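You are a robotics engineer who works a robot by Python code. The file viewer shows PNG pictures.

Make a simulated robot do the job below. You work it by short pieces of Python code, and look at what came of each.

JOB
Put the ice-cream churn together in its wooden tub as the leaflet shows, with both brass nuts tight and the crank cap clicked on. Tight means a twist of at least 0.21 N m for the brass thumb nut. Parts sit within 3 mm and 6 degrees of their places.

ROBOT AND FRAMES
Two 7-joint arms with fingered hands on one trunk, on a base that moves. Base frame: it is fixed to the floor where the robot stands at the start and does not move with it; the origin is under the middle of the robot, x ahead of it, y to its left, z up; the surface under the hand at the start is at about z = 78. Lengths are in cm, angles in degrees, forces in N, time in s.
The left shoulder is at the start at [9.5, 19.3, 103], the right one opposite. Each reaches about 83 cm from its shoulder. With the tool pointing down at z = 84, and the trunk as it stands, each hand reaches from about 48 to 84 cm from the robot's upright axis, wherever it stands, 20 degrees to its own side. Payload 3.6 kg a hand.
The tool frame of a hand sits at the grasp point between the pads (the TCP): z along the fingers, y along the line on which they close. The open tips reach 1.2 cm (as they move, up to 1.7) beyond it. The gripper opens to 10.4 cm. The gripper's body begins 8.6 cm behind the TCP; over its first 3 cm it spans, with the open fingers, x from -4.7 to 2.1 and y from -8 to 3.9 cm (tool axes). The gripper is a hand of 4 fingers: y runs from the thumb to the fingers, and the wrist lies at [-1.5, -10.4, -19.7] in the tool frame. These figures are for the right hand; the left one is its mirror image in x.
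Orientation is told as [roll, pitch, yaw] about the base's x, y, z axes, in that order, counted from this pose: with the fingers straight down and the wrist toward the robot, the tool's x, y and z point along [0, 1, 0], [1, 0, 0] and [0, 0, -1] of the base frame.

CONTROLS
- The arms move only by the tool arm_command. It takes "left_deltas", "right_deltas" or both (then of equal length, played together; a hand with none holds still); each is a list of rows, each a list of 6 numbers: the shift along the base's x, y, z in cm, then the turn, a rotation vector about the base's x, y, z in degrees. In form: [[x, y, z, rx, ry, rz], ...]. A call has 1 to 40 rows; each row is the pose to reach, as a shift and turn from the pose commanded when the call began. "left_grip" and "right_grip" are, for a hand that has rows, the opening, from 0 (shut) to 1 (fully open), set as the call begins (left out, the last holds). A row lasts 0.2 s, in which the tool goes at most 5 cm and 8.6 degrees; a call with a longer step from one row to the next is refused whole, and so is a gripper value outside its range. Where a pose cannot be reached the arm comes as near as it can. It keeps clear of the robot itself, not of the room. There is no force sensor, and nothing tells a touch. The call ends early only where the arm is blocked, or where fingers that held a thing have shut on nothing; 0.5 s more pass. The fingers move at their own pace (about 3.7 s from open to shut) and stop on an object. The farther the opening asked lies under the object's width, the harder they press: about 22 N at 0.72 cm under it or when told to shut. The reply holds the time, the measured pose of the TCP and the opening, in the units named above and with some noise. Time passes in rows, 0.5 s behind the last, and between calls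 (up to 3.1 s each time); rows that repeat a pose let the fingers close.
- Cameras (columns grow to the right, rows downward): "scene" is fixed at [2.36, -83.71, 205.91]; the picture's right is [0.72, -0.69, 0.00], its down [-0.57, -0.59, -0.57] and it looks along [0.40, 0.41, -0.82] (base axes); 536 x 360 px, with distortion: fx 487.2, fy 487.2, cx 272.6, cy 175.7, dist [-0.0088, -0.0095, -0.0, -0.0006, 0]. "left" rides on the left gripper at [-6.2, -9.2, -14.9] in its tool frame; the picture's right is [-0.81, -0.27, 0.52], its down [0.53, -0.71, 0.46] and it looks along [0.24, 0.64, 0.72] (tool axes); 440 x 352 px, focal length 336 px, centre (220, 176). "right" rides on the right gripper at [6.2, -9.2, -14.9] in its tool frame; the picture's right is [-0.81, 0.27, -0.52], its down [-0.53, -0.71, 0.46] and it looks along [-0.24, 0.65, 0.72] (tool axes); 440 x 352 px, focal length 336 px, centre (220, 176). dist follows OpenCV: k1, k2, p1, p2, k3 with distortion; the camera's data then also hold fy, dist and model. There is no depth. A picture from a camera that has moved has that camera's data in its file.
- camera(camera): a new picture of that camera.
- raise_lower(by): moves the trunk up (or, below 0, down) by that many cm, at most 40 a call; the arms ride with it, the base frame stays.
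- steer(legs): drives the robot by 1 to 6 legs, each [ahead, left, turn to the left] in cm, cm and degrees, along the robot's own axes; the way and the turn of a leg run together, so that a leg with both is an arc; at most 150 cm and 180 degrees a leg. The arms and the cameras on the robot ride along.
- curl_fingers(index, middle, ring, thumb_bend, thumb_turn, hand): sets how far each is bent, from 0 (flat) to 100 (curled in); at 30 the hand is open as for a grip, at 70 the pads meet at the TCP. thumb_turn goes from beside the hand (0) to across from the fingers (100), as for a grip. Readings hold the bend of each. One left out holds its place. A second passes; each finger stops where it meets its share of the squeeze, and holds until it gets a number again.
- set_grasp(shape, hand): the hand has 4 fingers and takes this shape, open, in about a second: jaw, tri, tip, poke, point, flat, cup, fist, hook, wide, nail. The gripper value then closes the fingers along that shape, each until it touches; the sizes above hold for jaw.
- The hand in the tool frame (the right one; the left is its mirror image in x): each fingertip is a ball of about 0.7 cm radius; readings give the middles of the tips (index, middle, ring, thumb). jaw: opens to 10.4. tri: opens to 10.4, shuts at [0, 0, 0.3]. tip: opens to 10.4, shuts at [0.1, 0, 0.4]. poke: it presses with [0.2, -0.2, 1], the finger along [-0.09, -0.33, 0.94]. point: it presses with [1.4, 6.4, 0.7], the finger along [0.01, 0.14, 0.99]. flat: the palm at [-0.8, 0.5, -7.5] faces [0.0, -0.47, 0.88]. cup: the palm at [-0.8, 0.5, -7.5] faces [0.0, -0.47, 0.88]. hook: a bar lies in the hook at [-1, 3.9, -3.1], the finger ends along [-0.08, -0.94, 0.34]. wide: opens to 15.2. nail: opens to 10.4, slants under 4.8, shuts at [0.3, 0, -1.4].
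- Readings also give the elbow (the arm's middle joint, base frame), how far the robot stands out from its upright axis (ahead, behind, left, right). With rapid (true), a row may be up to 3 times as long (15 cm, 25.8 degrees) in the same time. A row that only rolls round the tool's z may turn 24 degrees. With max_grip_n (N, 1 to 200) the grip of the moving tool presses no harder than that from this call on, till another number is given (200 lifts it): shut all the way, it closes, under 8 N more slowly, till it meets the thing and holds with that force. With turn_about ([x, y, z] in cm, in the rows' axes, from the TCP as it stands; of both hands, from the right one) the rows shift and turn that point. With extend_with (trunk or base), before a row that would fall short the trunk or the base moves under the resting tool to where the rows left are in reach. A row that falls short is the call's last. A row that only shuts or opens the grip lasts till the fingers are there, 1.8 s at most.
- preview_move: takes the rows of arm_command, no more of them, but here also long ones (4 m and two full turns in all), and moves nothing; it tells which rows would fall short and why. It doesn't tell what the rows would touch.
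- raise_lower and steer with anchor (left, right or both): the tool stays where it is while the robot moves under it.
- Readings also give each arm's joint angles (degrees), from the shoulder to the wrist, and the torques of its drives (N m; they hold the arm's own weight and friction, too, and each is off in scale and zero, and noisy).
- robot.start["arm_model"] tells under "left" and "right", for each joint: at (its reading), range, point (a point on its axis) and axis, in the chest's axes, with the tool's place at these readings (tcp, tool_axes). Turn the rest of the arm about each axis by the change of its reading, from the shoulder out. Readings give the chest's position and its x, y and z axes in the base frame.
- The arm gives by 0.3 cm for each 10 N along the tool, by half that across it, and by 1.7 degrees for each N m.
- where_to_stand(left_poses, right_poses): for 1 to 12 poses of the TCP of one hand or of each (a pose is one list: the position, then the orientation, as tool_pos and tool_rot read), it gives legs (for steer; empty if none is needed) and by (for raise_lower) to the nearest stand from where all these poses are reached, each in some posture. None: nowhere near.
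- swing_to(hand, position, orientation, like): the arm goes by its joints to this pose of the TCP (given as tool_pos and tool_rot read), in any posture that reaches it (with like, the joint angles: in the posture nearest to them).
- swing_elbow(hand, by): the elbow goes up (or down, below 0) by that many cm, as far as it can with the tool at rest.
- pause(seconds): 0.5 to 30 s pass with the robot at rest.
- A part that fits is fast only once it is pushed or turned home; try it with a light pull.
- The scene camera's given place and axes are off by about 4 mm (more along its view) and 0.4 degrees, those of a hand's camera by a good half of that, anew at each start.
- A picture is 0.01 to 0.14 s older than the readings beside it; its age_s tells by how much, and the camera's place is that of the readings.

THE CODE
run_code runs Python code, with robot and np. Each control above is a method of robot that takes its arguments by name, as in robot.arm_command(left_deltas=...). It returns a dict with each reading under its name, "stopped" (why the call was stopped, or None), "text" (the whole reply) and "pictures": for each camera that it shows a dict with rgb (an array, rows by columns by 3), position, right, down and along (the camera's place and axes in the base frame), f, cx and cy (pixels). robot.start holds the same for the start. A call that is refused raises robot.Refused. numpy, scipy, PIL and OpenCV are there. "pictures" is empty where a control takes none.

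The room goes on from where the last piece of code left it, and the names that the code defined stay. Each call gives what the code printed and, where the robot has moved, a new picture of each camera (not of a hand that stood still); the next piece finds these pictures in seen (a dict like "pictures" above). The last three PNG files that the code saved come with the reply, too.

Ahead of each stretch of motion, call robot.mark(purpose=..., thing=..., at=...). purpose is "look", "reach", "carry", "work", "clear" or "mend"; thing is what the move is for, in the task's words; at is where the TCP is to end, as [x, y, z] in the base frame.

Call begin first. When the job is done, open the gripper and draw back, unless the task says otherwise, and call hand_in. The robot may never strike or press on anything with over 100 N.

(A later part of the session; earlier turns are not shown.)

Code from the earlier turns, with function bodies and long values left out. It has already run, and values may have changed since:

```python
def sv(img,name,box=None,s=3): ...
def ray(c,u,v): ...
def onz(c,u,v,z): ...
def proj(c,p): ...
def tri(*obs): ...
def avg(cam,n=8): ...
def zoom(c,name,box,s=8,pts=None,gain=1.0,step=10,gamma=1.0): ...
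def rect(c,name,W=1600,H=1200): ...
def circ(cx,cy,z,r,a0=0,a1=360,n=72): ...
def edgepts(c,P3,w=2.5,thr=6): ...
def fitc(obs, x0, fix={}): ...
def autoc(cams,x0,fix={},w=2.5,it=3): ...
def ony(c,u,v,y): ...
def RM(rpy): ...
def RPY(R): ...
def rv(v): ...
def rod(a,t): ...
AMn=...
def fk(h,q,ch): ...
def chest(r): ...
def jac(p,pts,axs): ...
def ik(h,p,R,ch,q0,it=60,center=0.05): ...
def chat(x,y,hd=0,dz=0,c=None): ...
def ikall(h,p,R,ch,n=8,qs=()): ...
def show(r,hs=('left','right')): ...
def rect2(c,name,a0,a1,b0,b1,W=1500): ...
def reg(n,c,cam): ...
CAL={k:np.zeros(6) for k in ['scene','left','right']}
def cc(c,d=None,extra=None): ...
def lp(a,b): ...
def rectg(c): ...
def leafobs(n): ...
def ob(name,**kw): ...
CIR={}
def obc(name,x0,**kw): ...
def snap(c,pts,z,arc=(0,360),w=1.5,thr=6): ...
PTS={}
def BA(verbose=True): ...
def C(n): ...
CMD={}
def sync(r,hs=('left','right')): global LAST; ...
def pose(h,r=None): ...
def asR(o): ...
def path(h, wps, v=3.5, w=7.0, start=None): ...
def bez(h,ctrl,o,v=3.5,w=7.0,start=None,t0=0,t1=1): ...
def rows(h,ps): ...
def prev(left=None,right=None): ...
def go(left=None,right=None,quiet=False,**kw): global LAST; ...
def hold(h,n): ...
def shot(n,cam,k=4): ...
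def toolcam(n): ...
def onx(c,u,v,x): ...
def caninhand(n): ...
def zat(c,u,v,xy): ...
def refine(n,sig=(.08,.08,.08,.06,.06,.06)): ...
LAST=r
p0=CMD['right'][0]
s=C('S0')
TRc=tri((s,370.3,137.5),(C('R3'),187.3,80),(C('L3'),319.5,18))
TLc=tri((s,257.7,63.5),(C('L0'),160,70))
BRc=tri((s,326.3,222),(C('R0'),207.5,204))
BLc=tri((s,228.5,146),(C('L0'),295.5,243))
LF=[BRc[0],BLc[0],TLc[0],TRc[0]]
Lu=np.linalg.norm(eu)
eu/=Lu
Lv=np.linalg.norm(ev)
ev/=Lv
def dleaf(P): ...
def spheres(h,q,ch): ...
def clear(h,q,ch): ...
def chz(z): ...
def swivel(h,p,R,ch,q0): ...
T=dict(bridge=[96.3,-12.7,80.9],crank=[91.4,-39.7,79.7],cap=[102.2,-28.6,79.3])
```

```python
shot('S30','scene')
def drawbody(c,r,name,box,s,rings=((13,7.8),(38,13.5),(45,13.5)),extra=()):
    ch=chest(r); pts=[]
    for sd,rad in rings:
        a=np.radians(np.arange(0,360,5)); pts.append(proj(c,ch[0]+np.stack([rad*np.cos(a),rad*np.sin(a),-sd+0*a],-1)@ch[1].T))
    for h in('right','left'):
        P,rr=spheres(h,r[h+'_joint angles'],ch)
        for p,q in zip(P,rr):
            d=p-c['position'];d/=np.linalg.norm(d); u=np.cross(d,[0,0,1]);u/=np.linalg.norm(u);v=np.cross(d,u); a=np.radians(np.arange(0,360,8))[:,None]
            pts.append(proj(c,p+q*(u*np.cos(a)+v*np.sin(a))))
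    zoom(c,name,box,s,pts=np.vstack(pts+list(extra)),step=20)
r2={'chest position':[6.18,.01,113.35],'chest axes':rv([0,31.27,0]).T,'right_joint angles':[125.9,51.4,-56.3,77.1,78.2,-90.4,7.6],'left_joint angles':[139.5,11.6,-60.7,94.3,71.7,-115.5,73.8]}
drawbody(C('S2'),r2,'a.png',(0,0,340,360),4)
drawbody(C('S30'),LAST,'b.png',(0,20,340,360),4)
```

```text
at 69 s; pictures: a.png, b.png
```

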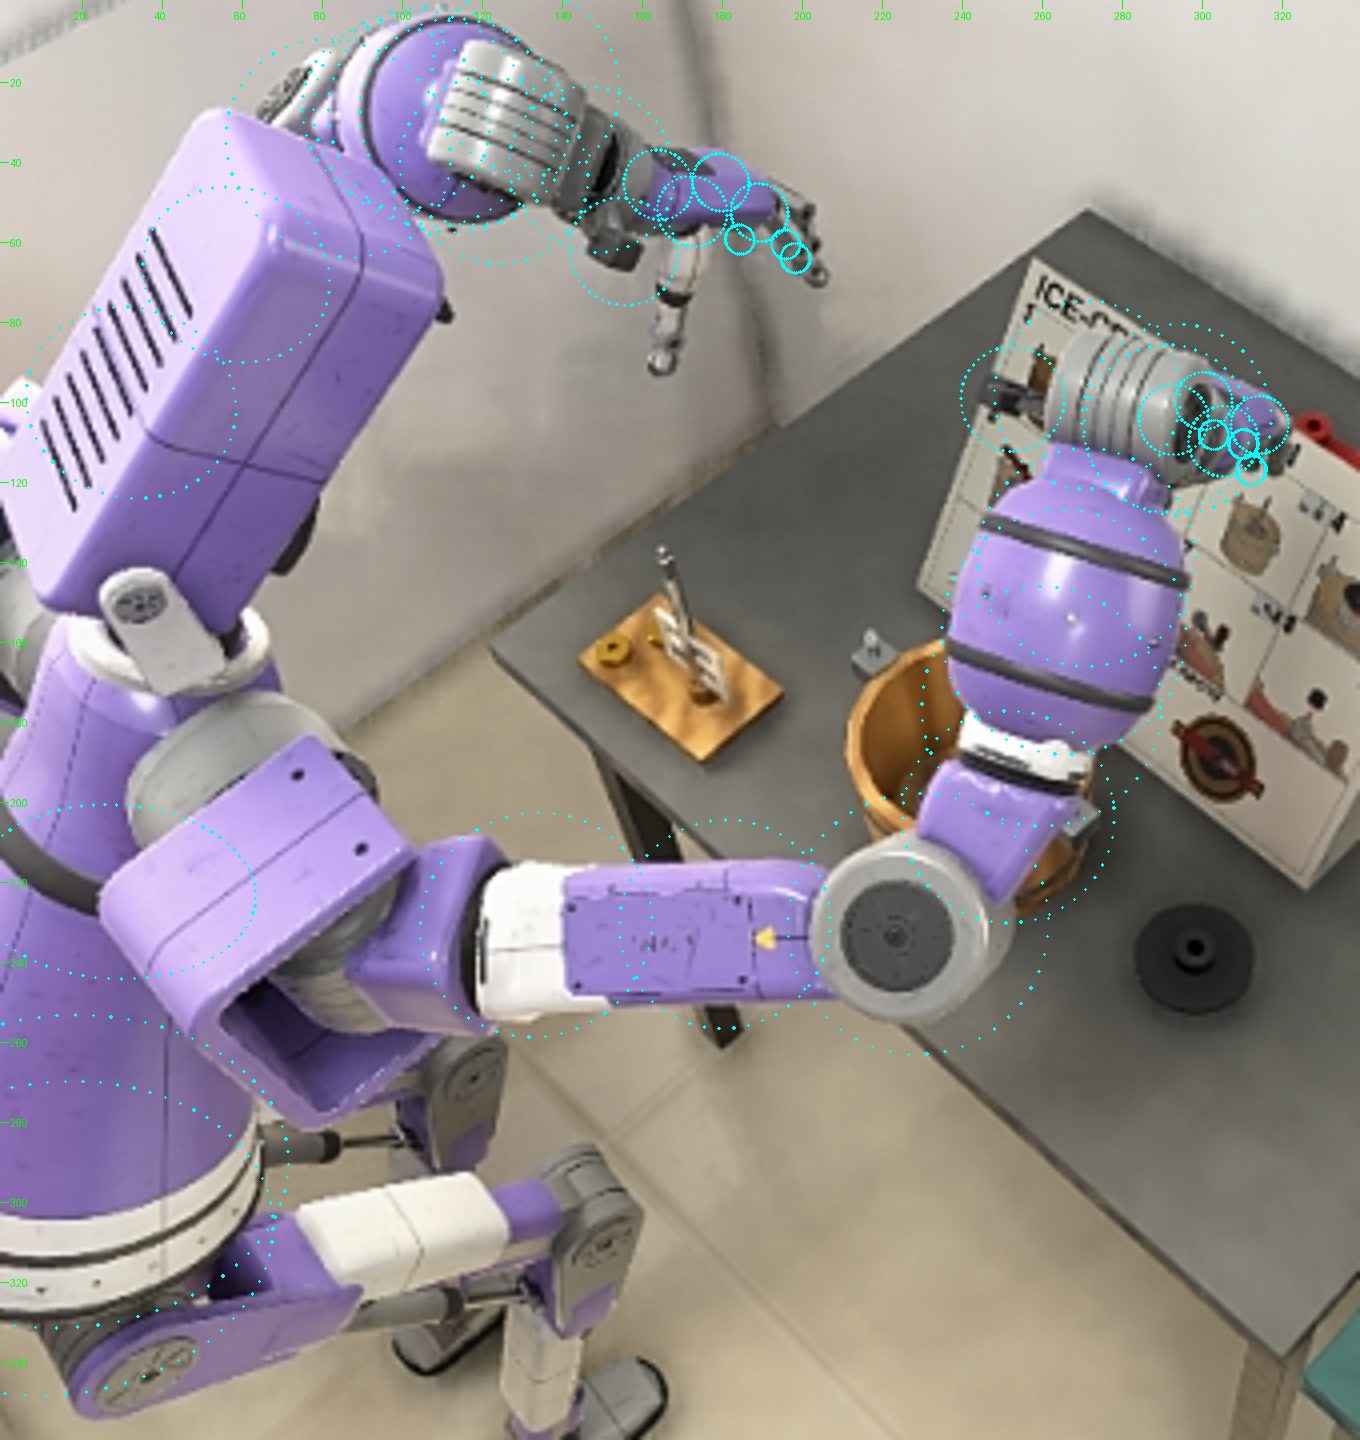

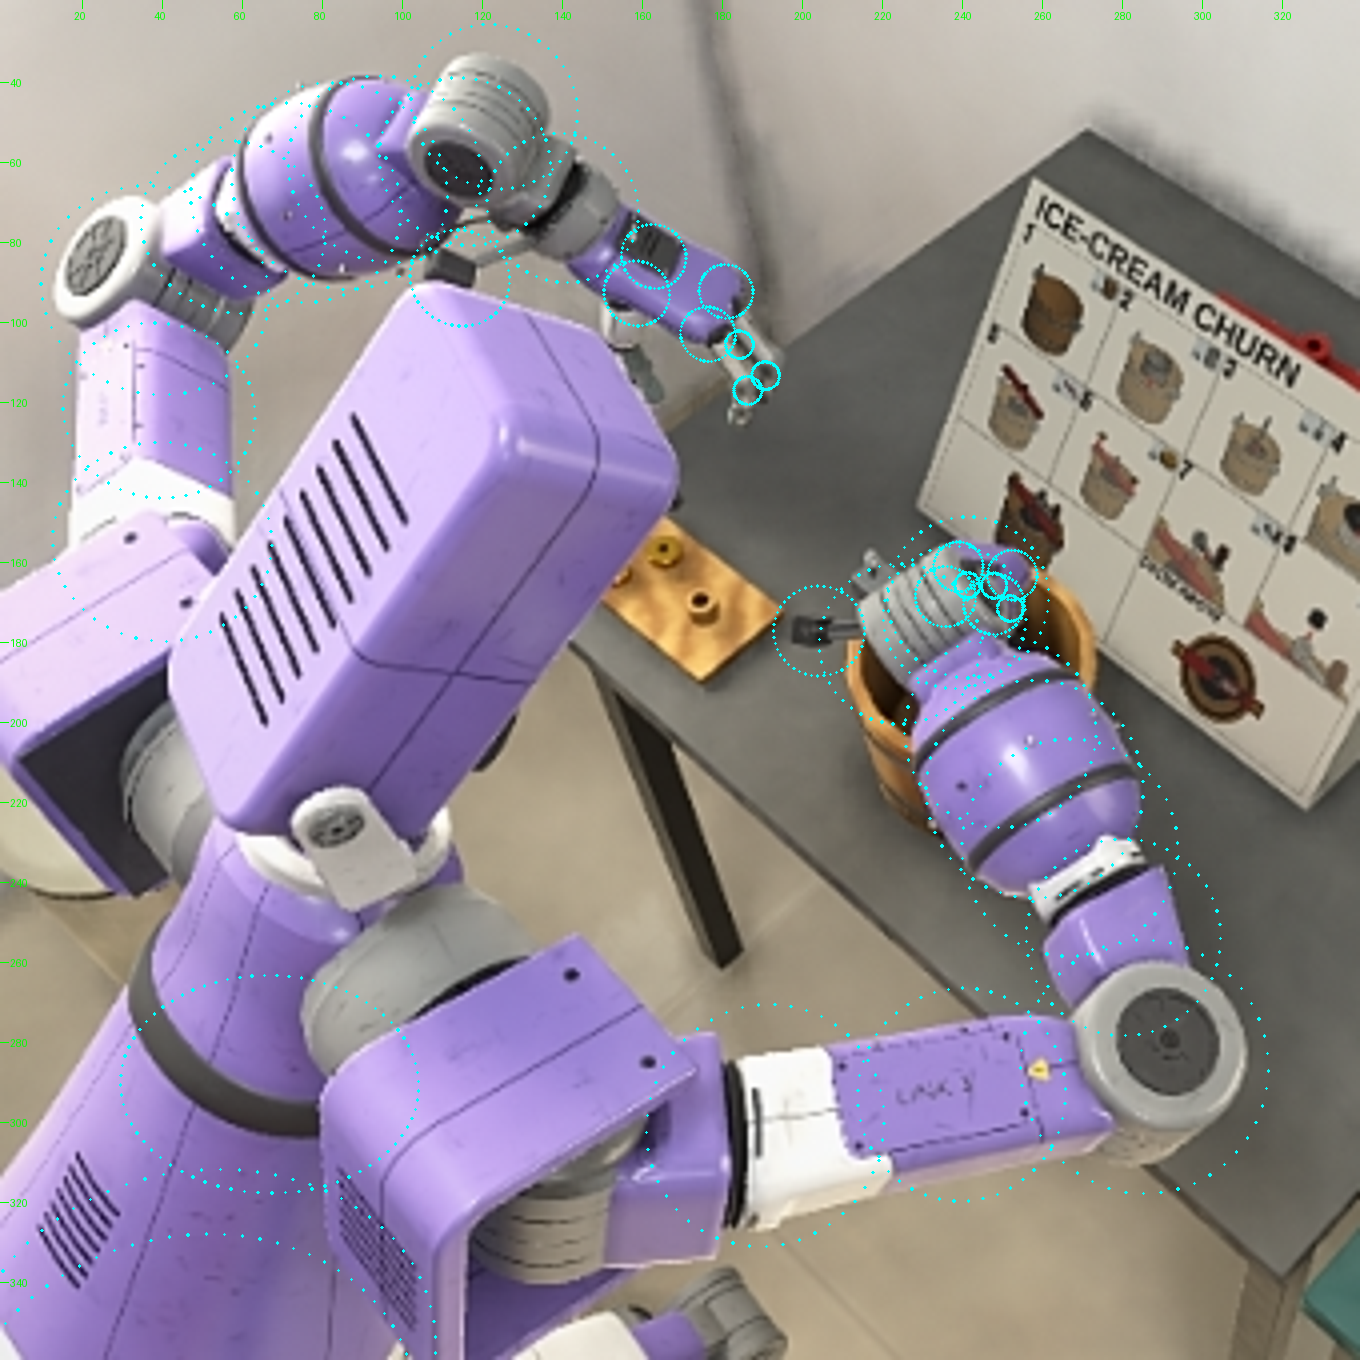

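```python
T=dict(bridge=[95.9,-13.2,80.9],crank=[91.4,-39.7,79.7],cap=[101.8,-28.8,79.3])
for hd,bx in [(20,30),(35,29),(50,27)]:
  for by in (-10,-20,-30):
    for z in (113.4,120):
      ch=chat(bx,by,hd,c=chz(z)); o=''
      for nm,p in T.items():
        o+=' | '+nm
        for yaw in ((-60,40,70,90) if nm!='cap' else (-60,-30,0,40)):
            sol=swivel('right',p,RM([0,0,yaw]),ch,[100,35+hd,-60,60,60,-55,15-1.2*(yaw-hd)])
            o+=f' {yaw}:'+(f"{max(clear('right',q,ch)[0] for q in sol):.1f}" if sol else '--')
      print(hd,bx,by,z,o)
ch=chat(29,-20,35,c=chz(113.4))
for nm,yaw in [('bridge',75),('cap',-50),('cap',30),('crank',60)]:
    sol=swivel('right',T[nm],RM([0,0,yaw]),ch,[100,70,-60,60,60,-55,15-1.2*(yaw-35)])
    sol=sorted(sol,key=lambda q:-fk('right',q,ch)[2][3][2]); print(nm,yaw)
    for q in sol[:16:2]: print('  ',q.round(0),fk('right',q,ch)[2][3].round(1),np.round(clear('right',q,ch),1))
```

```text
20 30 -10 113.4  | bridge -60:2.2 40:-0.0 70:2.8 90:3.6 | crank -60:-4.8 40:1.7 70:2.6 90:1.6 | cap -60:2.0 -30:1.8 0:2.0 40:2.7
20 30 -10 120  | bridge -60:1.9 40:1.0 70:2.9 90:2.9 | crank -60:-0.9 40:1.2 70:1.6 90:-0.5 | cap -60:2.0 -30:1.7 0:1.8 40:1.7
20 30 -20 113.4  | bridge -60:0.5 40:1.1 70:2.6 90:2.1 | crank -60:-3.2 40:2.4 70:6.1 90:6.1 | cap -60:2.5 -30:1.4 0:0.3 40:2.4
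20 30 -20 120  | bridge -60:-1.1 40:1.4 70:2.0 90:1.5 | crank -60:-1.8 40:2.4 70:5.3 90:4.9 | cap -60:1.3 -30:1.5 0:1.3 40:1.5
20 30 -30 113.4  | bridge -60:-- 40:1.0 70:1.9 90:-0.2 | crank -60:-1.6 40:2.8 70:6.1 90:9.1 | cap -60:-0.0 -30:1.3 0:1.1 40:2.1
20 30 -30 120  | bridge -60:-- 40:0.6 70:0.4 90:-- | crank -60:-1.2 40:3.2 70:6.1 90:7.8 | cap -60:-- -30:0.3 0:0.8 40:1.5
35 29 -10 113.4  | bridge -60:3.1 40:2.4 70:5.1 90:3.1 | crank -60:0.1 40:0.9 70:1.6 90:0.4 | cap -60:3.6 -30:3.8 0:3.5 40:4.5
35 29 -10 120  | bridge -60:3.3 40:2.3 70:4.8 90:5.1 | crank -60:-0.8 40:0.6 70:0.9 90:0.3 | cap -60:3.3 -30:3.5 0:3.3 40:3.7
35 29 -20 113.4  | bridge -60:2.8 40:1.4 70:3.2 90:4.5 | crank -60:-4.5 40:2.5 70:5.4 90:5.4 | cap -60:3.7 -30:2.5 0:2.7 40:4.4
35 29 -20 120  | bridge -60:2.5 40:2.0 70:3.7 90:4.1 | crank -60:-0.9 40:2.6 70:4.9 90:4.8 | cap -60:3.8 -30:2.8 0:2.3 40:3.5
35 29 -30 113.4  | bridge -60:0.2 40:2.2 70:3.8 90:2.5 | crank -60:-1.8 40:3.2 70:6.1 90:8.7 | cap -60:2.5 -30:2.5 0:1.8 40:2.9
35 29 -30 120  | bridge -60:-- 40:2.2 70:3.6 90:2.3 | crank -60:-0.7 40:2.8 70:6.1 90:7.9 | cap -60:2.6 -30:2.9 0:2.4 40:3.2
50 27 -10 113.4  | bridge -60:1.8 40:1.8 70:1.8 90:-0.4 | crank -60:0.3 40:-0.4 70:-0.6 90:-2.8 | cap -60:2.4 -30:4.3 0:2.4 40:-1.1
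50 27 -10 120  | bridge -60:3.1 40:2.4 70:5.1 90:6.1 | crank -60:0.5 40:-0.5 70:-1.2 90:-- | cap -60:4.2 -30:3.6 0:2.8 40:3.7
50 27 -20 113.4  | bridge -60:3.1 40:1.6 70:4.7 90:2.4 | crank -60:0.4 40:2.2 70:3.7 90:3.5 | cap -60:2.6 -30:3.1 0:3.5 40:1.4
50 27 -20 120  | bridge -60:3.3 40:2.0 70:4.4 90:5.0 | crank -60:0.7 40:2.1 70:3.4 90:-- | cap -60:3.9 -30:3.4 0:3.2 40:4.6
50 27 -30 113.4  | bridge -60:2.0 40:1.6 70:3.2 90:4.1 | crank -60:0.2 40:2.9 70:6.1 90:7.3 | cap -60:2.7 -30:1.8 0:2.5 40:4.7
50 27 -30 120  | bridge -60:1.3 40:2.4 70:4.4 90:3.7 | crank -60:-1.8 40:3.2 70:6.1 90:6.7 | cap -60:3.9 -30:3.2 0:2.4 40:3.6
bridge 75
   [ 138.    3.  141.   78.  -84.  -61. -125.] [ 73.4 -16.9 119.1] [3.7 4.3]
   [ 133.   -2.  132.   78.  -76.  -69. -123.] [ 72.5 -14.6 116.8] [2.4 4.3]
   [ 130.   -4.  128.   78.  -72.  -72. -122.] [ 72.  -13.6 115.6] [1.7 4.3]
   [ 135.   56. -136.   78.  140.  -29.  -51.] [ 76.2 -40.8 114.9] [3.  4.3]
   [ 133.   58. -131.   78.  135.  -30.  -48.] [ 76.  -41.3 114.1] [2.7 4.3]
   [ 125.   -8.  118.   78.  -64.  -79. -119.] [ 71.1 -12.1 112.8] [0.2 4.3]
   [ 123.   61. -116.   78.  122.  -35.  -41.] [ 75.7 -42.5 111.7] [0.7 4.3]
   [ 120.   61. -110.   78.  118.  -37.  -39.] [ 75.5 -42.8 110.9] [-0.   4.3]
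cap -50
   [ 132.   -3.  135.   78. -156.  -21.   58.] [ 72.  -13.8 116.2] [1.3 0.5]
   [ 136.   51. -143.   78.   72.  -67.  121.] [ 76.8 -38.2 115.6] [3.  0.5]
   [ 133.   53. -137.   78.   69.  -69.  120.] [ 76.7 -39.  114.6] [2.7 0.5]
   [ 130.   55. -131.   78.   66.  -72.  119.] [ 76.5 -39.7 113.6] [2.2 0.5]
   [ 127.   56. -125.   78.   63.  -74.  118.] [ 76.4 -40.4 112.6] [1.3 0.5]
   [ 123.   57. -119.   78.   60.  -77.  117.] [ 76.2 -40.9 111.6] [0.4 0.5]
   [ 120.   58. -113.   78.   58.  -79.  115.] [ 76.  -41.3 110.7] [-0.5  0.5]
   [ 116.   59. -107.   78.   55.  -81.  114.] [ 75.8 -41.7 109.7] [-1.3  0.5]
cap 30
   [ 139.   17.  140.   82.  -70.  -43. -112.] [ 76.1 -24.  119.2] [ 3.8 -1. ]
   [ 133.   12.  132.   82.  -64.  -51. -108.] [ 75.6 -21.1 116.8] [ 2.8 -1. ]
   [ 141.   71. -144.   82.   88.  -21.   21.] [ 72.6 -48.4 114.1] [-0.2 -1. ]
   [ 137.   73. -138.   82.   86.  -23.   20.] [ 72.3 -48.9 113.4] [-0.5 -1. ]
   [ 124.    5.  119.   82.  -55.  -62. -100.] [ 74.6 -17.8 112.3] [ 0.6 -1. ]
   [ 124.   76. -119.   82.   82.  -28.   19.] [ 71.7 -49.8 111.4] [-1.1 -1. ]
   [120.   3. 114.  82. -52. -65. -97.] [ 74.2 -17.1 110.6] [-0.6 -1. ]
   [ 110.   77. -101.   82.   79.  -32.   18.] [ 71.2 -50.3 109.9] [-1.5 -1. ]
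crank 60
   [ 33. 103. -44.  89. 159. -28. -79.] [ 65.7 -55.5 117.5] [ 4.4 10.2]
   [ 43. 101. -51.  89. 151. -29. -73.] [ 65.  -56.2 116.4] [ 4.5 10.2]
   [ 54. 100. -59.  89. 145. -31. -69.] [ 64.5 -56.7 115.5] [ 4.6 10.2]
   [ 66.  99. -68.  89. 140. -32. -66.] [ 64.1 -57.1 114.7] [ 4.6 10.2]
   [ 77.  98. -78.  89. 136. -34. -63.] [ 63.7 -57.4 113.9] [ 4.6 10.2]
   [ 89.  98. -87.  89. 132. -35. -61.] [ 63.4 -57.6 113.2] [ 4.6 10.2]
   [101.  98. -97.  89. 129. -36. -59.] [ 63.1 -57.9 112.5] [ 4.6 10.2]
   [ 113.   98. -107.   89.  126.  -38.  -57.] [ 62.7 -58.1 111.8] [ 4.6 10.2]
at 69 s; pictures: none, as the robot has not moved
```

```python
print('table leg',onz(C('S30'),180.5,259,0),onz(C('S30'),176,257,0),onz(C('S30'),185,257,0),'foot',onz(C('S2'),106,341,1),onz(C('S2'),161,344,2), 'knee',ony(C('S2'),150.5,310,-11),ony(C('S2'),118,268,4))
for hd,bx,by in [(-10,30.5,-5),(-20,30,-5),(-20,30,-8),(-30,29.5,-6),(-30,29.5,-9),(-40,28.5,-9)]:
    ch=chat(bx,by,hd,c=chz(113.4)); print(hd,bx,by,'leg local',rv([0,0,-hd])@np.array([38-bx,14.5-by,0]))
    for yaw in (-60,-75,-90):
        sol=swivel('left',T['bridge'],RM([0,0,yaw]),ch,[100,35-hd,-60,60,60,-55,15+1.2*(yaw-hd)])
        sol=[q for q in sol if -140<q[2]<-30]; sol=sorted(sol,key=lambda q:q[2])
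        print('   ',yaw,[(int(q[2]),round(fk('left',q,ch)[2][3][2]),round(clear('left',q,ch)[0],1)) for q in sol[::3]], sol[len(sol)//2].round(0) if sol else '', round(clear('left',sol[0],ch)[1],1) if sol else '')
```

```text
table leg [37.47 15.75  0.  ] [36.59 18.    0.  ] [39.58 15.1   0.  ] foot [-7.95  7.34  1.  ] [ 7.82 -9.93  2.  ] knee [ 11.22 -11.    38.36] [11.28  4.   49.83]
-10 30.5 -5 leg local [ 4.   20.51  0.  ]
    -60 [(-139, 116, 3.8), (-130, 114, 4.0), (-118, 112, 4.1), (-103, 109, 4.3), (-87, 105, 4.3), (-71, 102, 4.3), (-54, 99, 4.2), (-38, 96, 3.3)] [110.  23. -93.  63.  92. -42. -13.] 4.2
    -75 [(-131, 113, 4.4), (-119, 111, 4.7), (-105, 109, 4.8), (-89, 106, 4.9), (-73, 103, 4.8), (-57, 101, 4.5), (-40, 98, 3.9)] [107.  19. -84.  51. 103. -52. -42.] 4.5
    -90 [(-124, 109, 3.9), (-109, 108, 4.0), (-93, 107, 4.0), (-77, 105, 3.9), (-61, 103, 3.3), (-44, 102, 2.4)] [106.  10. -78.  33. 108. -65. -68.] 2.1
-20 30 -5 leg local [ 0.85 21.06  0.  ]
    -60 [(-137, 116, 5.0), (-126, 114, 5.1), (-111, 111, 5.2), (-94, 107, 5.2), (-77, 104, 5.2), (-59, 100, 5.2), (-42, 97, 5.0)] [107.  39. -89.  74.  86. -43.  -7.] 4.2
    -75 [(-136, 115, 6.1), (-125, 113, 6.3), (-111, 110, 6.4), (-96, 108, 6.4), (-79, 104, 6.4), (-62, 101, 6.2), (-45, 98, 5.8)] [109.  36. -91.  65. 106. -46. -36.] 4.5
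    -90 [(-129, 112, 6.3), (-115, 110, 6.4), (-99, 108, 6.4), (-83, 105, 6.4), (-66, 103, 6.2), (-49, 100, 5.7), (-33, 98, 3.9)] [106.  31. -83.  53. 112. -59. -60.] 2.0
-20 30 -8 leg local [-0.18 23.88  0.  ]
    -60 [(-137, 116, 4.7), (-125, 114, 4.8), (-110, 111, 4.8), (-94, 107, 4.9), (-76, 104, 4.9), (-58, 100, 4.8), (-41, 97, 4.7)] [107.  44. -88.  77.  87. -43.  -9.] 4.2
    -75 [(-137, 115, 5.8), (-125, 113, 5.9), (-111, 111, 6.0), (-95, 108, 6.0), (-78, 105, 5.9), (-61, 101, 5.8), (-44, 98, 5.5)] [108.  41. -90.  68. 107. -47. -38.] 4.5
    -90 [(-129, 113, 6.1), (-115, 111, 6.1), (-99, 108, 6.1), (-83, 106, 6.0), (-66, 103, 5.8), (-49, 100, 5.2), (-32, 98, 3.3)] [106.  36. -83.  56. 113. -60. -61.] 2.1
-30 29.5 -6 leg local [-2.89 22.    0.  ]
    -60 [(-139, 116, 5.5), (-125, 114, 5.6), (-108, 111, 5.6), (-90, 108, 5.6), (-72, 104, 5.5), (-54, 101, 5.5), (-36, 97, 5.4)] [103.  57. -84.  83.  84. -42.  -4.] 4.2
    -75 [(-137, 115, 7.0), (-124, 113, 7.0), (-108, 111, 7.0), (-92, 108, 7.0), (-74, 105, 6.9), (-56, 102, 6.8), (-39, 98, 6.6)] [105.  54. -86.  75. 103. -46. -34.] 4.4
    -90 [(-136, 114, 7.4), (-121, 112, 7.4), (-106, 110, 7.4), (-89, 107, 7.3), (-71, 104, 7.2), (-54, 101, 7.0), (-37, 99, 6.5)] [104.  50. -83.  65. 114. -56. -57.] 2.1
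-30 29.5 -9 leg local [-4.39 24.6   0.  ]
    -60 [(-139, 116, 5.2), (-125, 113, 5.1), (-107, 111, 5.1), (-89, 108, 5.0), (-71, 105, 5.0), (-53, 102, 5.0), (-36, 98, 5.0)] [102.  61. -84.  85.  86. -42.  -8.] 4.2
    -75 [(-137, 115, 6.5), (-124, 113, 6.5), (-108, 111, 6.4), (-91, 108, 6.3), (-73, 105, 6.3), (-55, 102, 6.2), (-38, 99, 6.0)] [104.  58. -86.  77. 105. -46. -37.] 4.5
    -90 [(-136, 115, 7.0), (-121, 112, 6.9), (-105, 110, 6.8), (-88, 107, 6.7), (-71, 105, 6.6), (-53, 102, 6.5), (-36, 99, 5.7)] [103.  54. -83.  67. 115. -56. -60.] 2.1
-40 28.5 -9 leg local [-7.83 24.11  0.  ]
    -60 [(-135, 114, 4.9), (-117, 112, 4.9), (-99, 110, 4.8), (-81, 108, 4.8), (-63, 107, 4.7), (-44, 104, 4.7)] [ 97.  76. -81.  89.  90. -38. -10.] 4.2
    -75 [(-139, 115, 6.4), (-123, 113, 6.3), (-106, 111, 6.2), (-88, 109, 6.1), (-70, 107, 6.0), (-52, 105, 5.9), (-34, 102, 5.9)] [103.  73. -88.  81. 111. -42. -40.] 4.3
    -90 [(-135, 114, 7.0), (-118, 112, 6.8), (-100, 110, 6.7), (-82, 108, 6.6), (-64, 106, 6.5), (-46, 103, 6.4)] [100.  69. -83.  72. 120. -54. -62.] 2.0
at 69 s; pictures: none, as the robot has not moved
```

```python
robot.mark(purpose='clear',thing='lid',at=[44,-42,110])
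p0,Rg=CMD['right']
r=go(right=[(p0+[0,0,.55],Rg)]*3,right_grip=0.5,quiet=True)
p0=CMD['right'][0]
a=path('right',[(p0+[0,0,9],None,2.0)]); a+=bez('right',[p0+[0,0,18],[44,-42,109]],[0,0,55],start=a[-1],t0=.2)
b=hold('left',6)+bez('left',[[43,-3,112]],[0,0,-50],v=.8)
print(prev(left=b,right=a))
r=go(left=b,right=a); shot('R31','right'); shot('L31','left')
zoom(R31,'a.png',(50,40,230,220),6,gamma=.7);zoom(L31,'b.png',(230,50,410,240),6,gamma=.7)
```

```text
err right [-0.24  0.09  0.25] [ 0.06 -0.08 -0.  ] open 4.46
every row is in reach
left fingertips at the last pose, as now bent (base frame): [[44.3, -5.8, 111.6], [45.6, -4.7, 111.6], [44.4, -0.8, 117.5], [41.0, -0.6, 111.7]]
right fingertips at the last pose, as now bent (base frame): [[45.1, -38.8, 108.6], [46.4, -39.9, 108.6], [45.6, -43.8, 115.1], [42.1, -44.6, 108.7]]
t 73.3 stopped None base [-1.8, -22.2, 0.1] chest [4.03, -21.97, 113.45] [0.8553, -0.0001, -0.5182]
  left [43.1, -2.99, 111.81] [0.0, -0.1, -50.0] open 4.67 q [125.4, 63.3, -56.7, 112.7, 105.1, -85.9, 4.6] 
     tq [9.42, -0.78, 8.3, -1.64, 0.08, 0.42, 0.02] elbow [21.82, 23.8, 115.23] 
     tips [[-0.85, 3.12, 0.34], [0.88, 3.02, 0.44], [2.54, -0.71, -5.44], [-0.01, -3.09, 0.31]] [52.0, 52.0, 95.0, 52.0, 100.0]
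  right [43.8, -41.93, 108.93] [-0.1, 0.0, 54.9] open 5.27 q [110.6, 61.4, -43.7, 112.2, 102.0, -89.0, -2.4] 
     tq [11.31, 0.83, 6.07, -0.39, 0.11, 0.64, 0.12] elbow [22.69, -67.75, 111.37] 
     tips [[0.8, 3.3, 0.46], [-0.88, 3.34, 0.42], [-2.47, -0.71, -5.61], [-0.01, -3.34, 0.33]] [50.0, 50.0, 95.0, 50.0, 100.0]
  err left [ 0.1   0.01 -0.19] [-0.08 -0.06 -0.  ] open 4.67
  err right [-0.2   0.07 -0.07] [-0.06 -0.08 -0.1 ] open 5.27
at 73 s; pictures: scene, right, left, a.png, b.png
```

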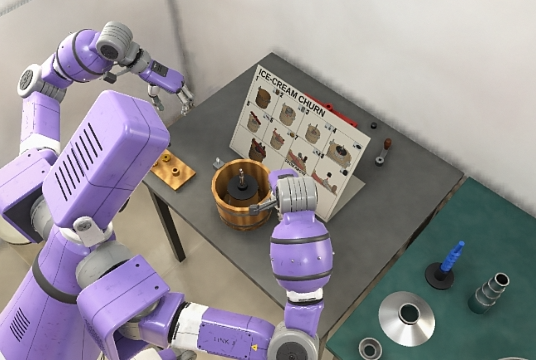

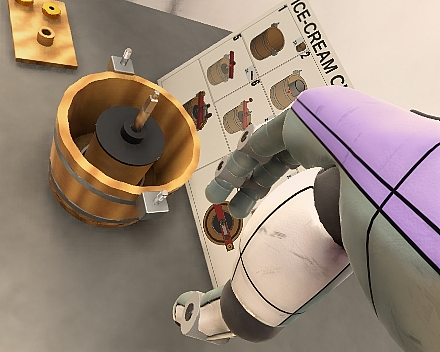

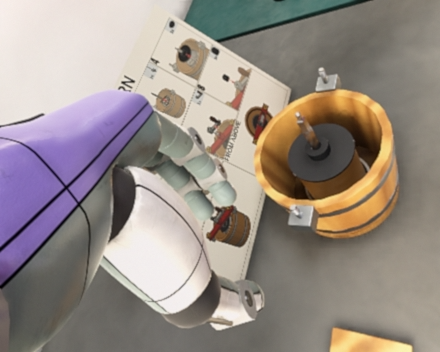

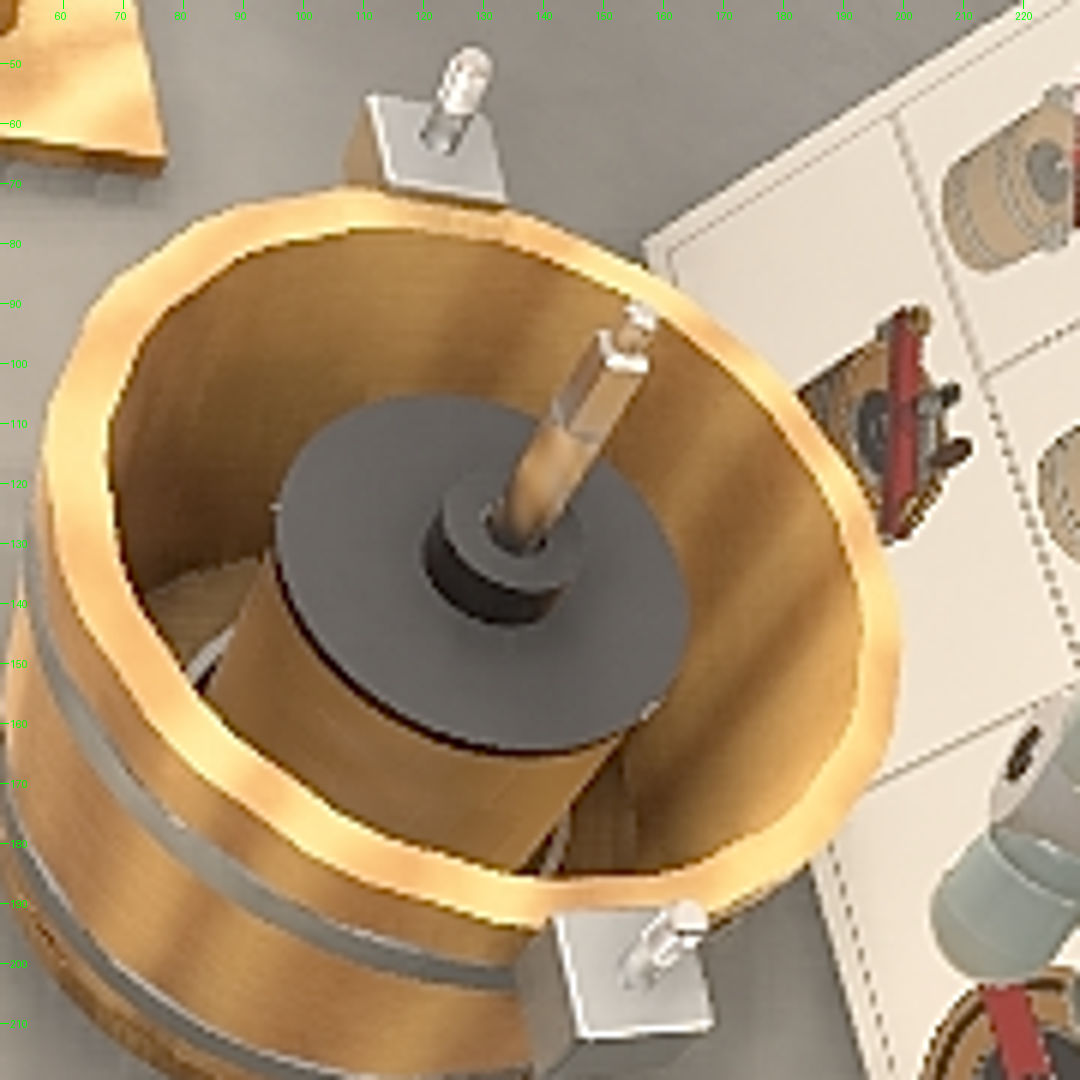

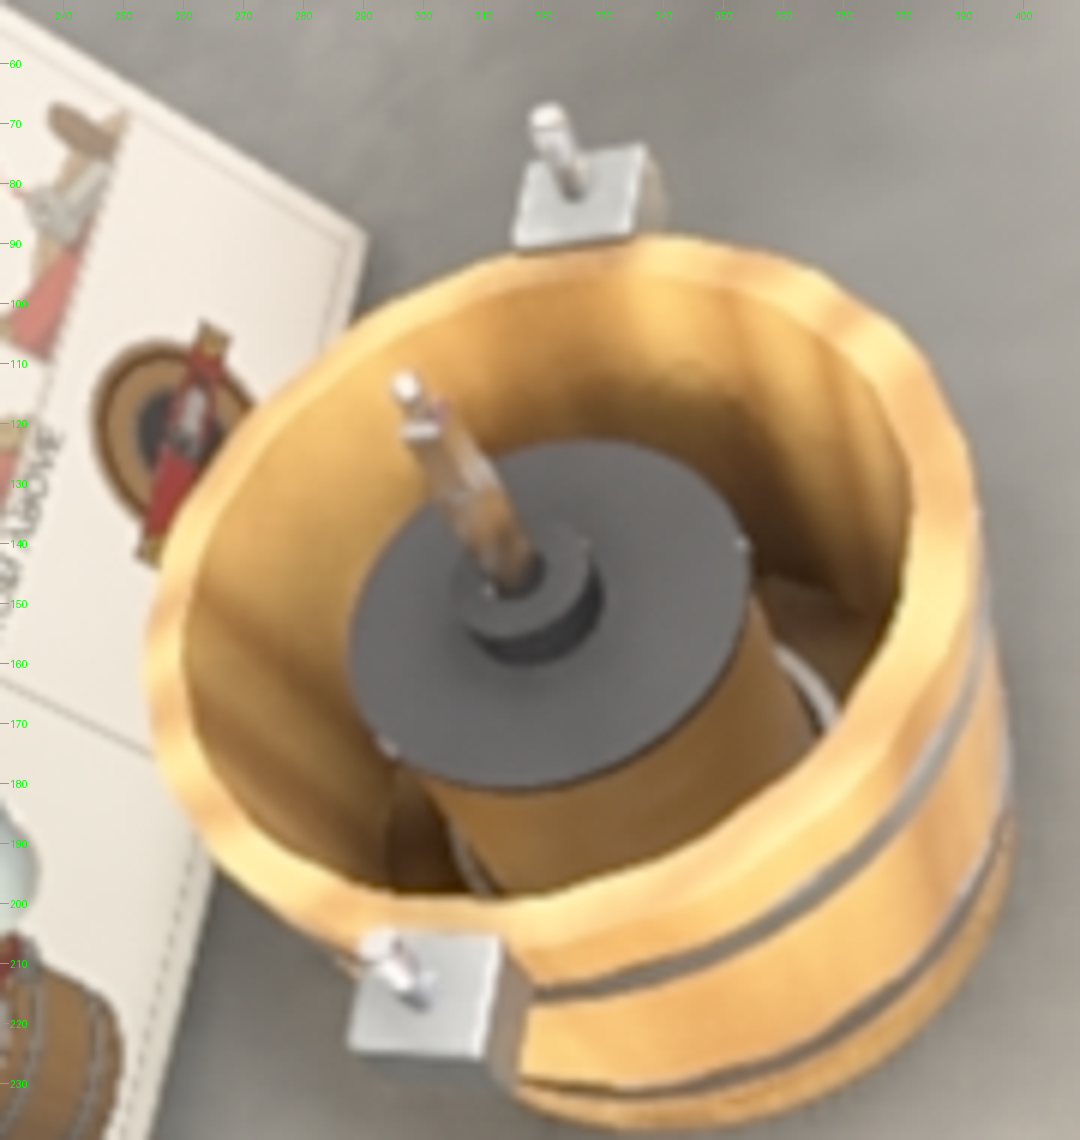

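```python
leafobs('R31');leafobs('L31')
ob('sRtop',L31=(320.7,69),R31=(164,192.2)); ob('sLtop',R31=(128.4,49.3)); ob('bL3',L31=(313,205.2),R31=(114,71.3)); ob('bL4',L31=(310,225.7),R31=(110.2,55.3)); ob('bL1',L31=(287.3,224.7)); ob('bL2',R31=(134,72.8))
ob('bR1',L31=(314.8,90.7)); ob('bR3',L31=(337.3,73.3),R31=(146,212.6)); ob('bR4',R31=(141.3,191.7)); ob('bR2',R31=(168.3,210.7)); ob('dtop3',L31=(296.7,113.5),R31=(156.5,91.7)); ob('bd1',R31=(77.5,65.7))
obc('lid2',[48.9,-21.9,89.4,4.4],R31=snap(R31,[(95.5,124),(105,109),(122,105),(155,121),(164.5,141),(158,157.5)],89.4,(-40,150),w=1),L31=snap(L31,[(287.3,156),(298,135),(330,122.5),(347,128),(354.8,145),(293.5,173.5)],89.4,(-140,50),w=1))
BA(False); print(CAL,{k:PTS[k] for k in('sRtop','sLtop','dtop3')},CIR['lid2']['x'],CIR['can2']['x'])
def legto(x,y,hd):
    bx,by,bh=LAST['robot x, y, heading']; th=hd-bh; d=rv([0,0,-bh-th/2])@np.array([x-bx,y-by,0])/np.sinc(th/360)
    return [float(d[0]),float(d[1]),float(th)]
robot.mark(purpose='reach',thing='red bridge',at=[95.9,-13.2,80.9])
print(legto(28,-8,-25))
r=robot.steer(legs=[legto(28,-8,-25)]); sync(r); show(r)
shot('S32','scene'); sv(S32['rgb'],'a.png',s=3)
```

```text
{'scene': array([ 0.03,  0.19, -0.25, -0.07, -0.26,  0.37]), 'left': array([-0.01, -0.1 , -0.13,  0.03,  0.06,  0.05]), 'right': array([ 0.11, -0.07,  0.55,  0.  , -0.07,  0.18])} {'sRtop': array([ 49.44, -32.02,  93.92]), 'sLtop': array([ 48.39, -12.  ,  93.94]), 'dtop3': array([ 48.84, -21.86,  97.89])} [ 48.84 -21.87  89.53   4.42] [ 48.93 -21.89  89.17   4.24]
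[26.247274352134017, 20.453752309925274, -25.1]
t 80.0 stopped stopped in leg 1: the robot was blocked (the scanner: something stands in the base's way); the commanded pose is now the measured one base [23.72, -8.83, -21.7] chest [29.23, -10.95, 113.58] [0.7947, -0.3164, -0.5181]
  left [72.5, -7.57, 111.89] [-0.1, -0.1, -71.8] open 4.67 q [125.4, 63.4, -56.7, 112.9, 105.1, -85.8, 4.7] 
     tq [9.38, -0.73, 8.6, -1.84, 0.07, 0.45, 0.04] elbow [63.16, 25.35, 115.09] 
     tips [[-0.85, 3.12, 0.34], [0.88, 3.02, 0.44], [2.54, -0.71, -5.44], [-0.01, -3.09, 0.31]] [52.0, 52.0, 95.0, 52.0, 100.0]
  right [58.85, -44.17, 109.05] [-0.1, 0.0, 33.2] open 5.27 q [110.7, 61.3, -43.8, 112.1, 101.9, -89.0, -2.3] 
     tq [11.14, 0.96, 6.47, -0.09, 0.09, 0.71, 0.1] elbow [29.35, -60.28, 111.52] 
     tips [[0.8, 3.3, 0.46], [-0.88, 3.34, 0.42], [-2.47, -0.71, -5.61], [-0.01, -3.34, 0.33]] [50.0, 50.0, 95.0, 50.0, 100.0]
at 80 s; pictures: scene, right, left, a.png
```

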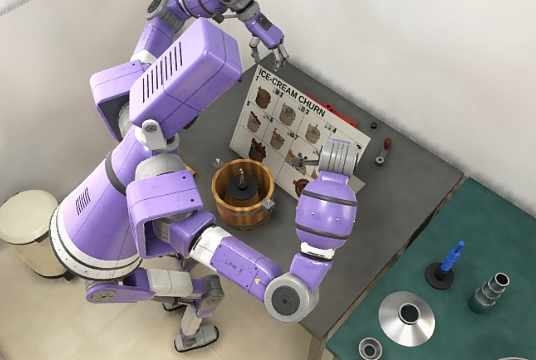

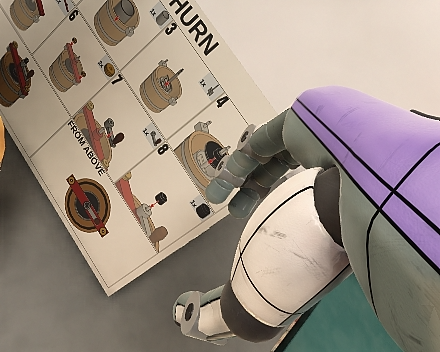

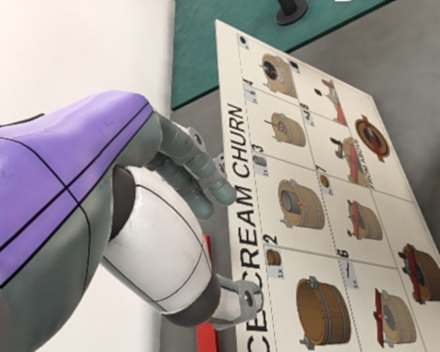

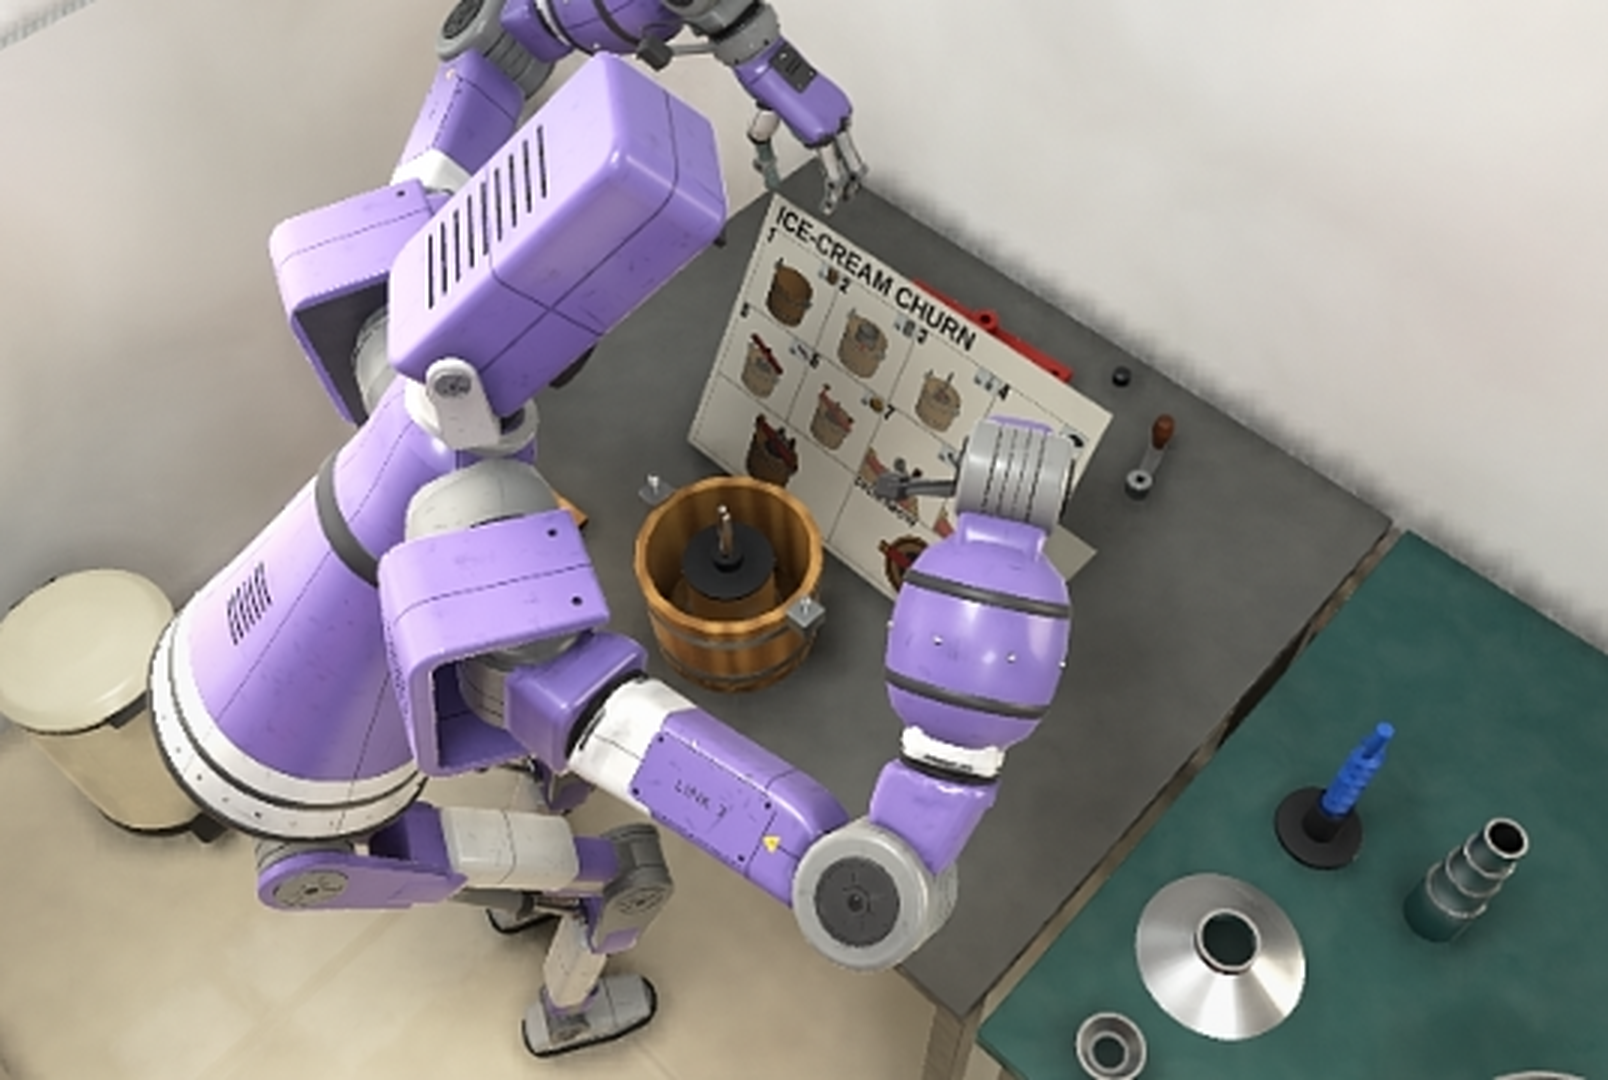

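```python
ch=chest(LAST); qL=np.array(LAST['left_joint angles'])
for tilt in (0,-8):
  for yaw in (-55,-65,-75,-85):
    sol=swivel('left',T['bridge'],rv([0,tilt,0])@RM([0,0,yaw]),ch,qL)
    sol=[q for q in sol if -140<q[2]<-30]; sol=sorted(sol,key=lambda q:q[2])
    print(tilt,yaw,[(int(q[2]),round(fk('left',q,ch)[2][3][2]),round(clear('left',q,ch)[0],1)) for q in sol[::3]], sol[len(sol)//2].round(0) if sol else '', round(clear('left',sol[0],ch)[1],1) if sol else '')
def simpath(h,ps,r=None):
    r=r or LAST; q=np.array(r[h+'_joint angles']); ch=chest(r); out=[]
    for p,R in ps:
        q,e,mg,pts=ik(h,p,R,ch,q,it=10); out.append(np.r_[p,e,mg,pts[3],clear(h,q,ch)])
    return np.array(out)
a=bez('left',[[88,-11,114],[95,-13,108],[95.7,-13.2,92]],[0,0,-70],v=3)
a2=a+path('left',[(T['bridge'],None)],start=a[-1])
print(simpath('left',a2)); print(prev(left=a2))
```

```text
0 -55 [(-138, 114, 1.2), (-126, 113, 1.2), (-112, 110, 1.3), (-96, 108, 1.4), (-79, 105, 1.5), (-61, 102, 1.4), (-43, 99, 1.0)] [109.  38. -91.  57.  98. -42. -20.] 4.1
0 -65 [(-132, 112, 1.3), (-118, 111, 1.3), (-103, 109, 1.4), (-86, 106, 1.4), (-69, 104, 1.5), (-52, 102, 1.3), (-35, 99, 0.8)] [108.  35. -87.  49. 108. -48. -40.] 4.3
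0 -75 [(-126, 110, 0.9), (-110, 109, 1.0), (-94, 107, 1.0), (-77, 105, 1.0), (-60, 104, 1.0), (-43, 102, 0.8)] [105.  30. -78.  38. 109. -58. -57.] 4.5
0 -85 [(-56, 106, -2.9), (-52, 106, -2.9), (-49, 106, -3.0), (-45, 106, -3.1), (-41, 106, -3.2), (-38, 106, -3.3), (-35, 106, -3.4), (-33, 106, -3.4)] [105.  16. -41.  11.  81. -73. -80.] 3.4
-8 -55 [(-139, 115, 0.2), (-130, 114, 0.3), (-116, 111, 0.5), (-99, 108, 0.7), (-81, 105, 1.0), (-63, 102, 1.2), (-45, 98, 1.1)] [109.  43. -93.  68.  85. -34.  -9.] 5.2
-8 -65 [(-138, 115, 1.1), (-128, 113, 1.2), (-116, 111, 1.3), (-100, 108, 1.5), (-84, 106, 1.7), (-66, 103, 1.8), (-48, 100, 1.8), (-31, 97, 1.0)] [108.  41. -90.  62.  99. -38. -32.] 5.3
-8 -75 [(-134, 113, 1.5), (-121, 111, 1.6), (-107, 109, 1.8), (-91, 107, 1.9), (-74, 104, 2.0), (-57, 102, 1.9), (-40, 99, 1.4)] [106.  38. -86.  54. 108. -45. -51.] 5.6
-8 -85 [(-125, 111, 1.3), (-110, 109, 1.3), (-94, 107, 1.4), (-77, 105, 1.4), (-60, 103, 1.4), (-43, 101, 1.1)] [104.  33. -78.  44. 109. -56. -67.] 5.8
[[ 73.87  -7.87 112.06   0.    28.89  63.18  24.67 115.33   8.67  25.32]
 [ 76.63  -8.49 112.27   0.    28.29  64.18  23.2  115.46   9.23  22.66]
 [ 79.39  -9.13 112.27   0.    27.98  65.09  21.66 115.58   9.86  20.01]
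 [ 82.13  -9.77 112.     0.    28.04  65.93  20.04 115.68  10.77  17.39]
 [ 84.81 -10.4  111.37   0.    28.51  66.69  18.39 115.69  11.88  14.84]
 [ 87.36 -11.02 110.3    0.    29.46  67.33  16.75 115.56  13.05  12.45]
 [ 89.64 -11.59 108.74   0.    30.92  67.86  15.23 115.21  12.39  10.33]
 [ 91.55 -12.08 106.72   0.    32.83  68.26  13.95 114.6   10.98   8.58]
 [ 93.03 -12.47 104.34   0.    35.08  68.54  12.98 113.75   9.47   7.21]
 [ 94.1  -12.76 101.74   0.    37.53  68.7   12.31 112.71   7.91   6.15]
 [ 94.85 -12.96  99.01   0.    40.1   68.76  11.89 111.54   6.38   5.41]
 [ 95.34 -13.1   96.23   0.    42.74  68.74  11.63 110.3    4.93   4.93]
 [ 95.62 -13.18  93.41   0.    45.41  68.65  11.46 109.02   3.62   4.65]
 [ 95.7  -13.2   92.     0.    46.75  68.58  11.39 108.37   3.05   4.57]
 [ 95.75 -13.2   89.22   0.    49.29  68.4   11.27 107.11   2.14   4.52]
 [ 95.8  -13.2   86.45   0.    48.27  68.21  10.95 105.88   1.52   4.47]
 [ 95.85 -13.2   83.68   0.    45.76  68.    10.4  104.69   1.23   4.42]
 [ 95.9  -13.2   80.9    0.    42.22  67.78   9.59 103.55   1.3    4.37]]
every row is in reach
left fingertips at the last pose, as now bent (base frame): [[96.2, -16.5, 80.5], [97.8, -15.8, 80.5], [98.0, -11.8, 86.4], [94.9, -10.4, 80.6]]
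at 80 s; pictures: scene
```

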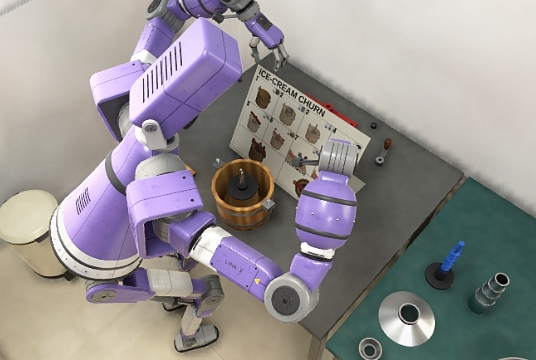

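```python
def wts(**kw):
    w=robot.where_to_stand(**kw)
    if not w or w.get('legs') is None: return w and w['text']
    x,y,h=LAST['robot x, y, heading']
    for a,l,t in w['legs']:
        d=rv([0,0,h+t/2])@np.array([a,l,0])*np.sinc(t/360); x+=d[0];y+=d[1];h+=t
    return np.round([x,y,h],1),w['by']
for x in (104,108,112,118):
    for y in (10,-10,-28,-45): print(x,y,wts(left_poses=[[x,y,80,0,0,0]]),wts(right_poses=[[x,y,80,0,0,0]]))
for bx,by,hd in [(23.7,-8.8,-35),(23.7,-8.8,-45),(27,-12,-30),(27,-12,-38),(28.5,-13,-33)]:
    ch=chat(bx,by,hd,c=chz(113.5))
    print(bx,by,hd,[(yaw,round(clear('left',ik('left',T['bridge'],RM([0,0,yaw]),ch,qL)[0],ch)[0],1)) for yaw in (-65,-75,-85)])
```

```text
104 10 (array([ 23.7,  -8.8, -21.7]), -20.0) (array([ 52.9,  44.1, -21.7]), 0.0)
104 -10 (array([ 27.9, -18.6, -21.7]), 0.0) (array([ 59.8,  41.4, -21.7]), 0.0)
104 -28 (array([ 22.4, -32.5, -51.7]), -10.0) (array([ 27.9, -18.6,  38.3]), 0.0)
104 -45 (array([ 22.4, -32.5, -51.7]), -10.0) (array([ 34.9, -21.3,   8.3]), 0.0)
108 10 (array([ 66.8,  38.6, -21.7]), 0.0) (array([ 59.8,  41.4, -21.7]), 0.0)
108 -10 (array([ 71. ,  28.9, -51.7]), 0.0) (array([ 66.8,  38.6, -21.7]), 0.0)
108 -28 (array([ 68.2,  21.9, -81.7]), 0.0) (array([ 73.8,  35.8, -21.7]), -10.0)
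108 -45 (array([ 22.4, -32.5, -51.7]), -10.0) (array([ 34.9, -21.3,   8.3]), 0.0)
112 10 (array([ 73.8,  35.8, -21.7]), 0.0) (array([ 59.8,  41.4, -21.7]), 0.0)
112 -10 (array([ 71. ,  28.9, -51.7]), 0.0) (array([ 66.8,  38.6, -21.7]), 0.0)
112 -28 (array([ 68.2,  21.9, -81.7]), 0.0) (array([ 73.8,  35.8, -21.7]), -10.0)
112 -45 legs: None
by: None legs: None
by: None
118 10 (array([ 73.8,  35.8, -21.7]), 0.0) (array([ 66.8,  38.6, -21.7]), 0.0)
118 -10 (array([ 71. ,  28.9, -51.7]), 0.0) (array([ 73.8,  35.8, -21.7]), 0.0)
118 -28 (array([ 68.2,  21.9, -81.7]), 0.0) (array([ 73.8,  35.8, -21.7]), -10.0)
118 -45 legs: None
by: None legs: None
by: None
23.7 -8.8 -35 [(-65, 3.0), (-75, 3.1), (-85, 3.0)]
23.7 -8.8 -45 [(-65, 3.1), (-75, 3.4), (-85, 3.6)]
27 -12 -30 [(-65, 3.8), (-75, 4.1), (-85, 4.2)]
27 -12 -38 [(-65, 3.9), (-75, 4.3), (-85, 4.6)]
28.5 -13 -33 [(-65, 4.3), (-75, 4.7), (-85, 5.0)]
at 80 s; pictures: scene
```

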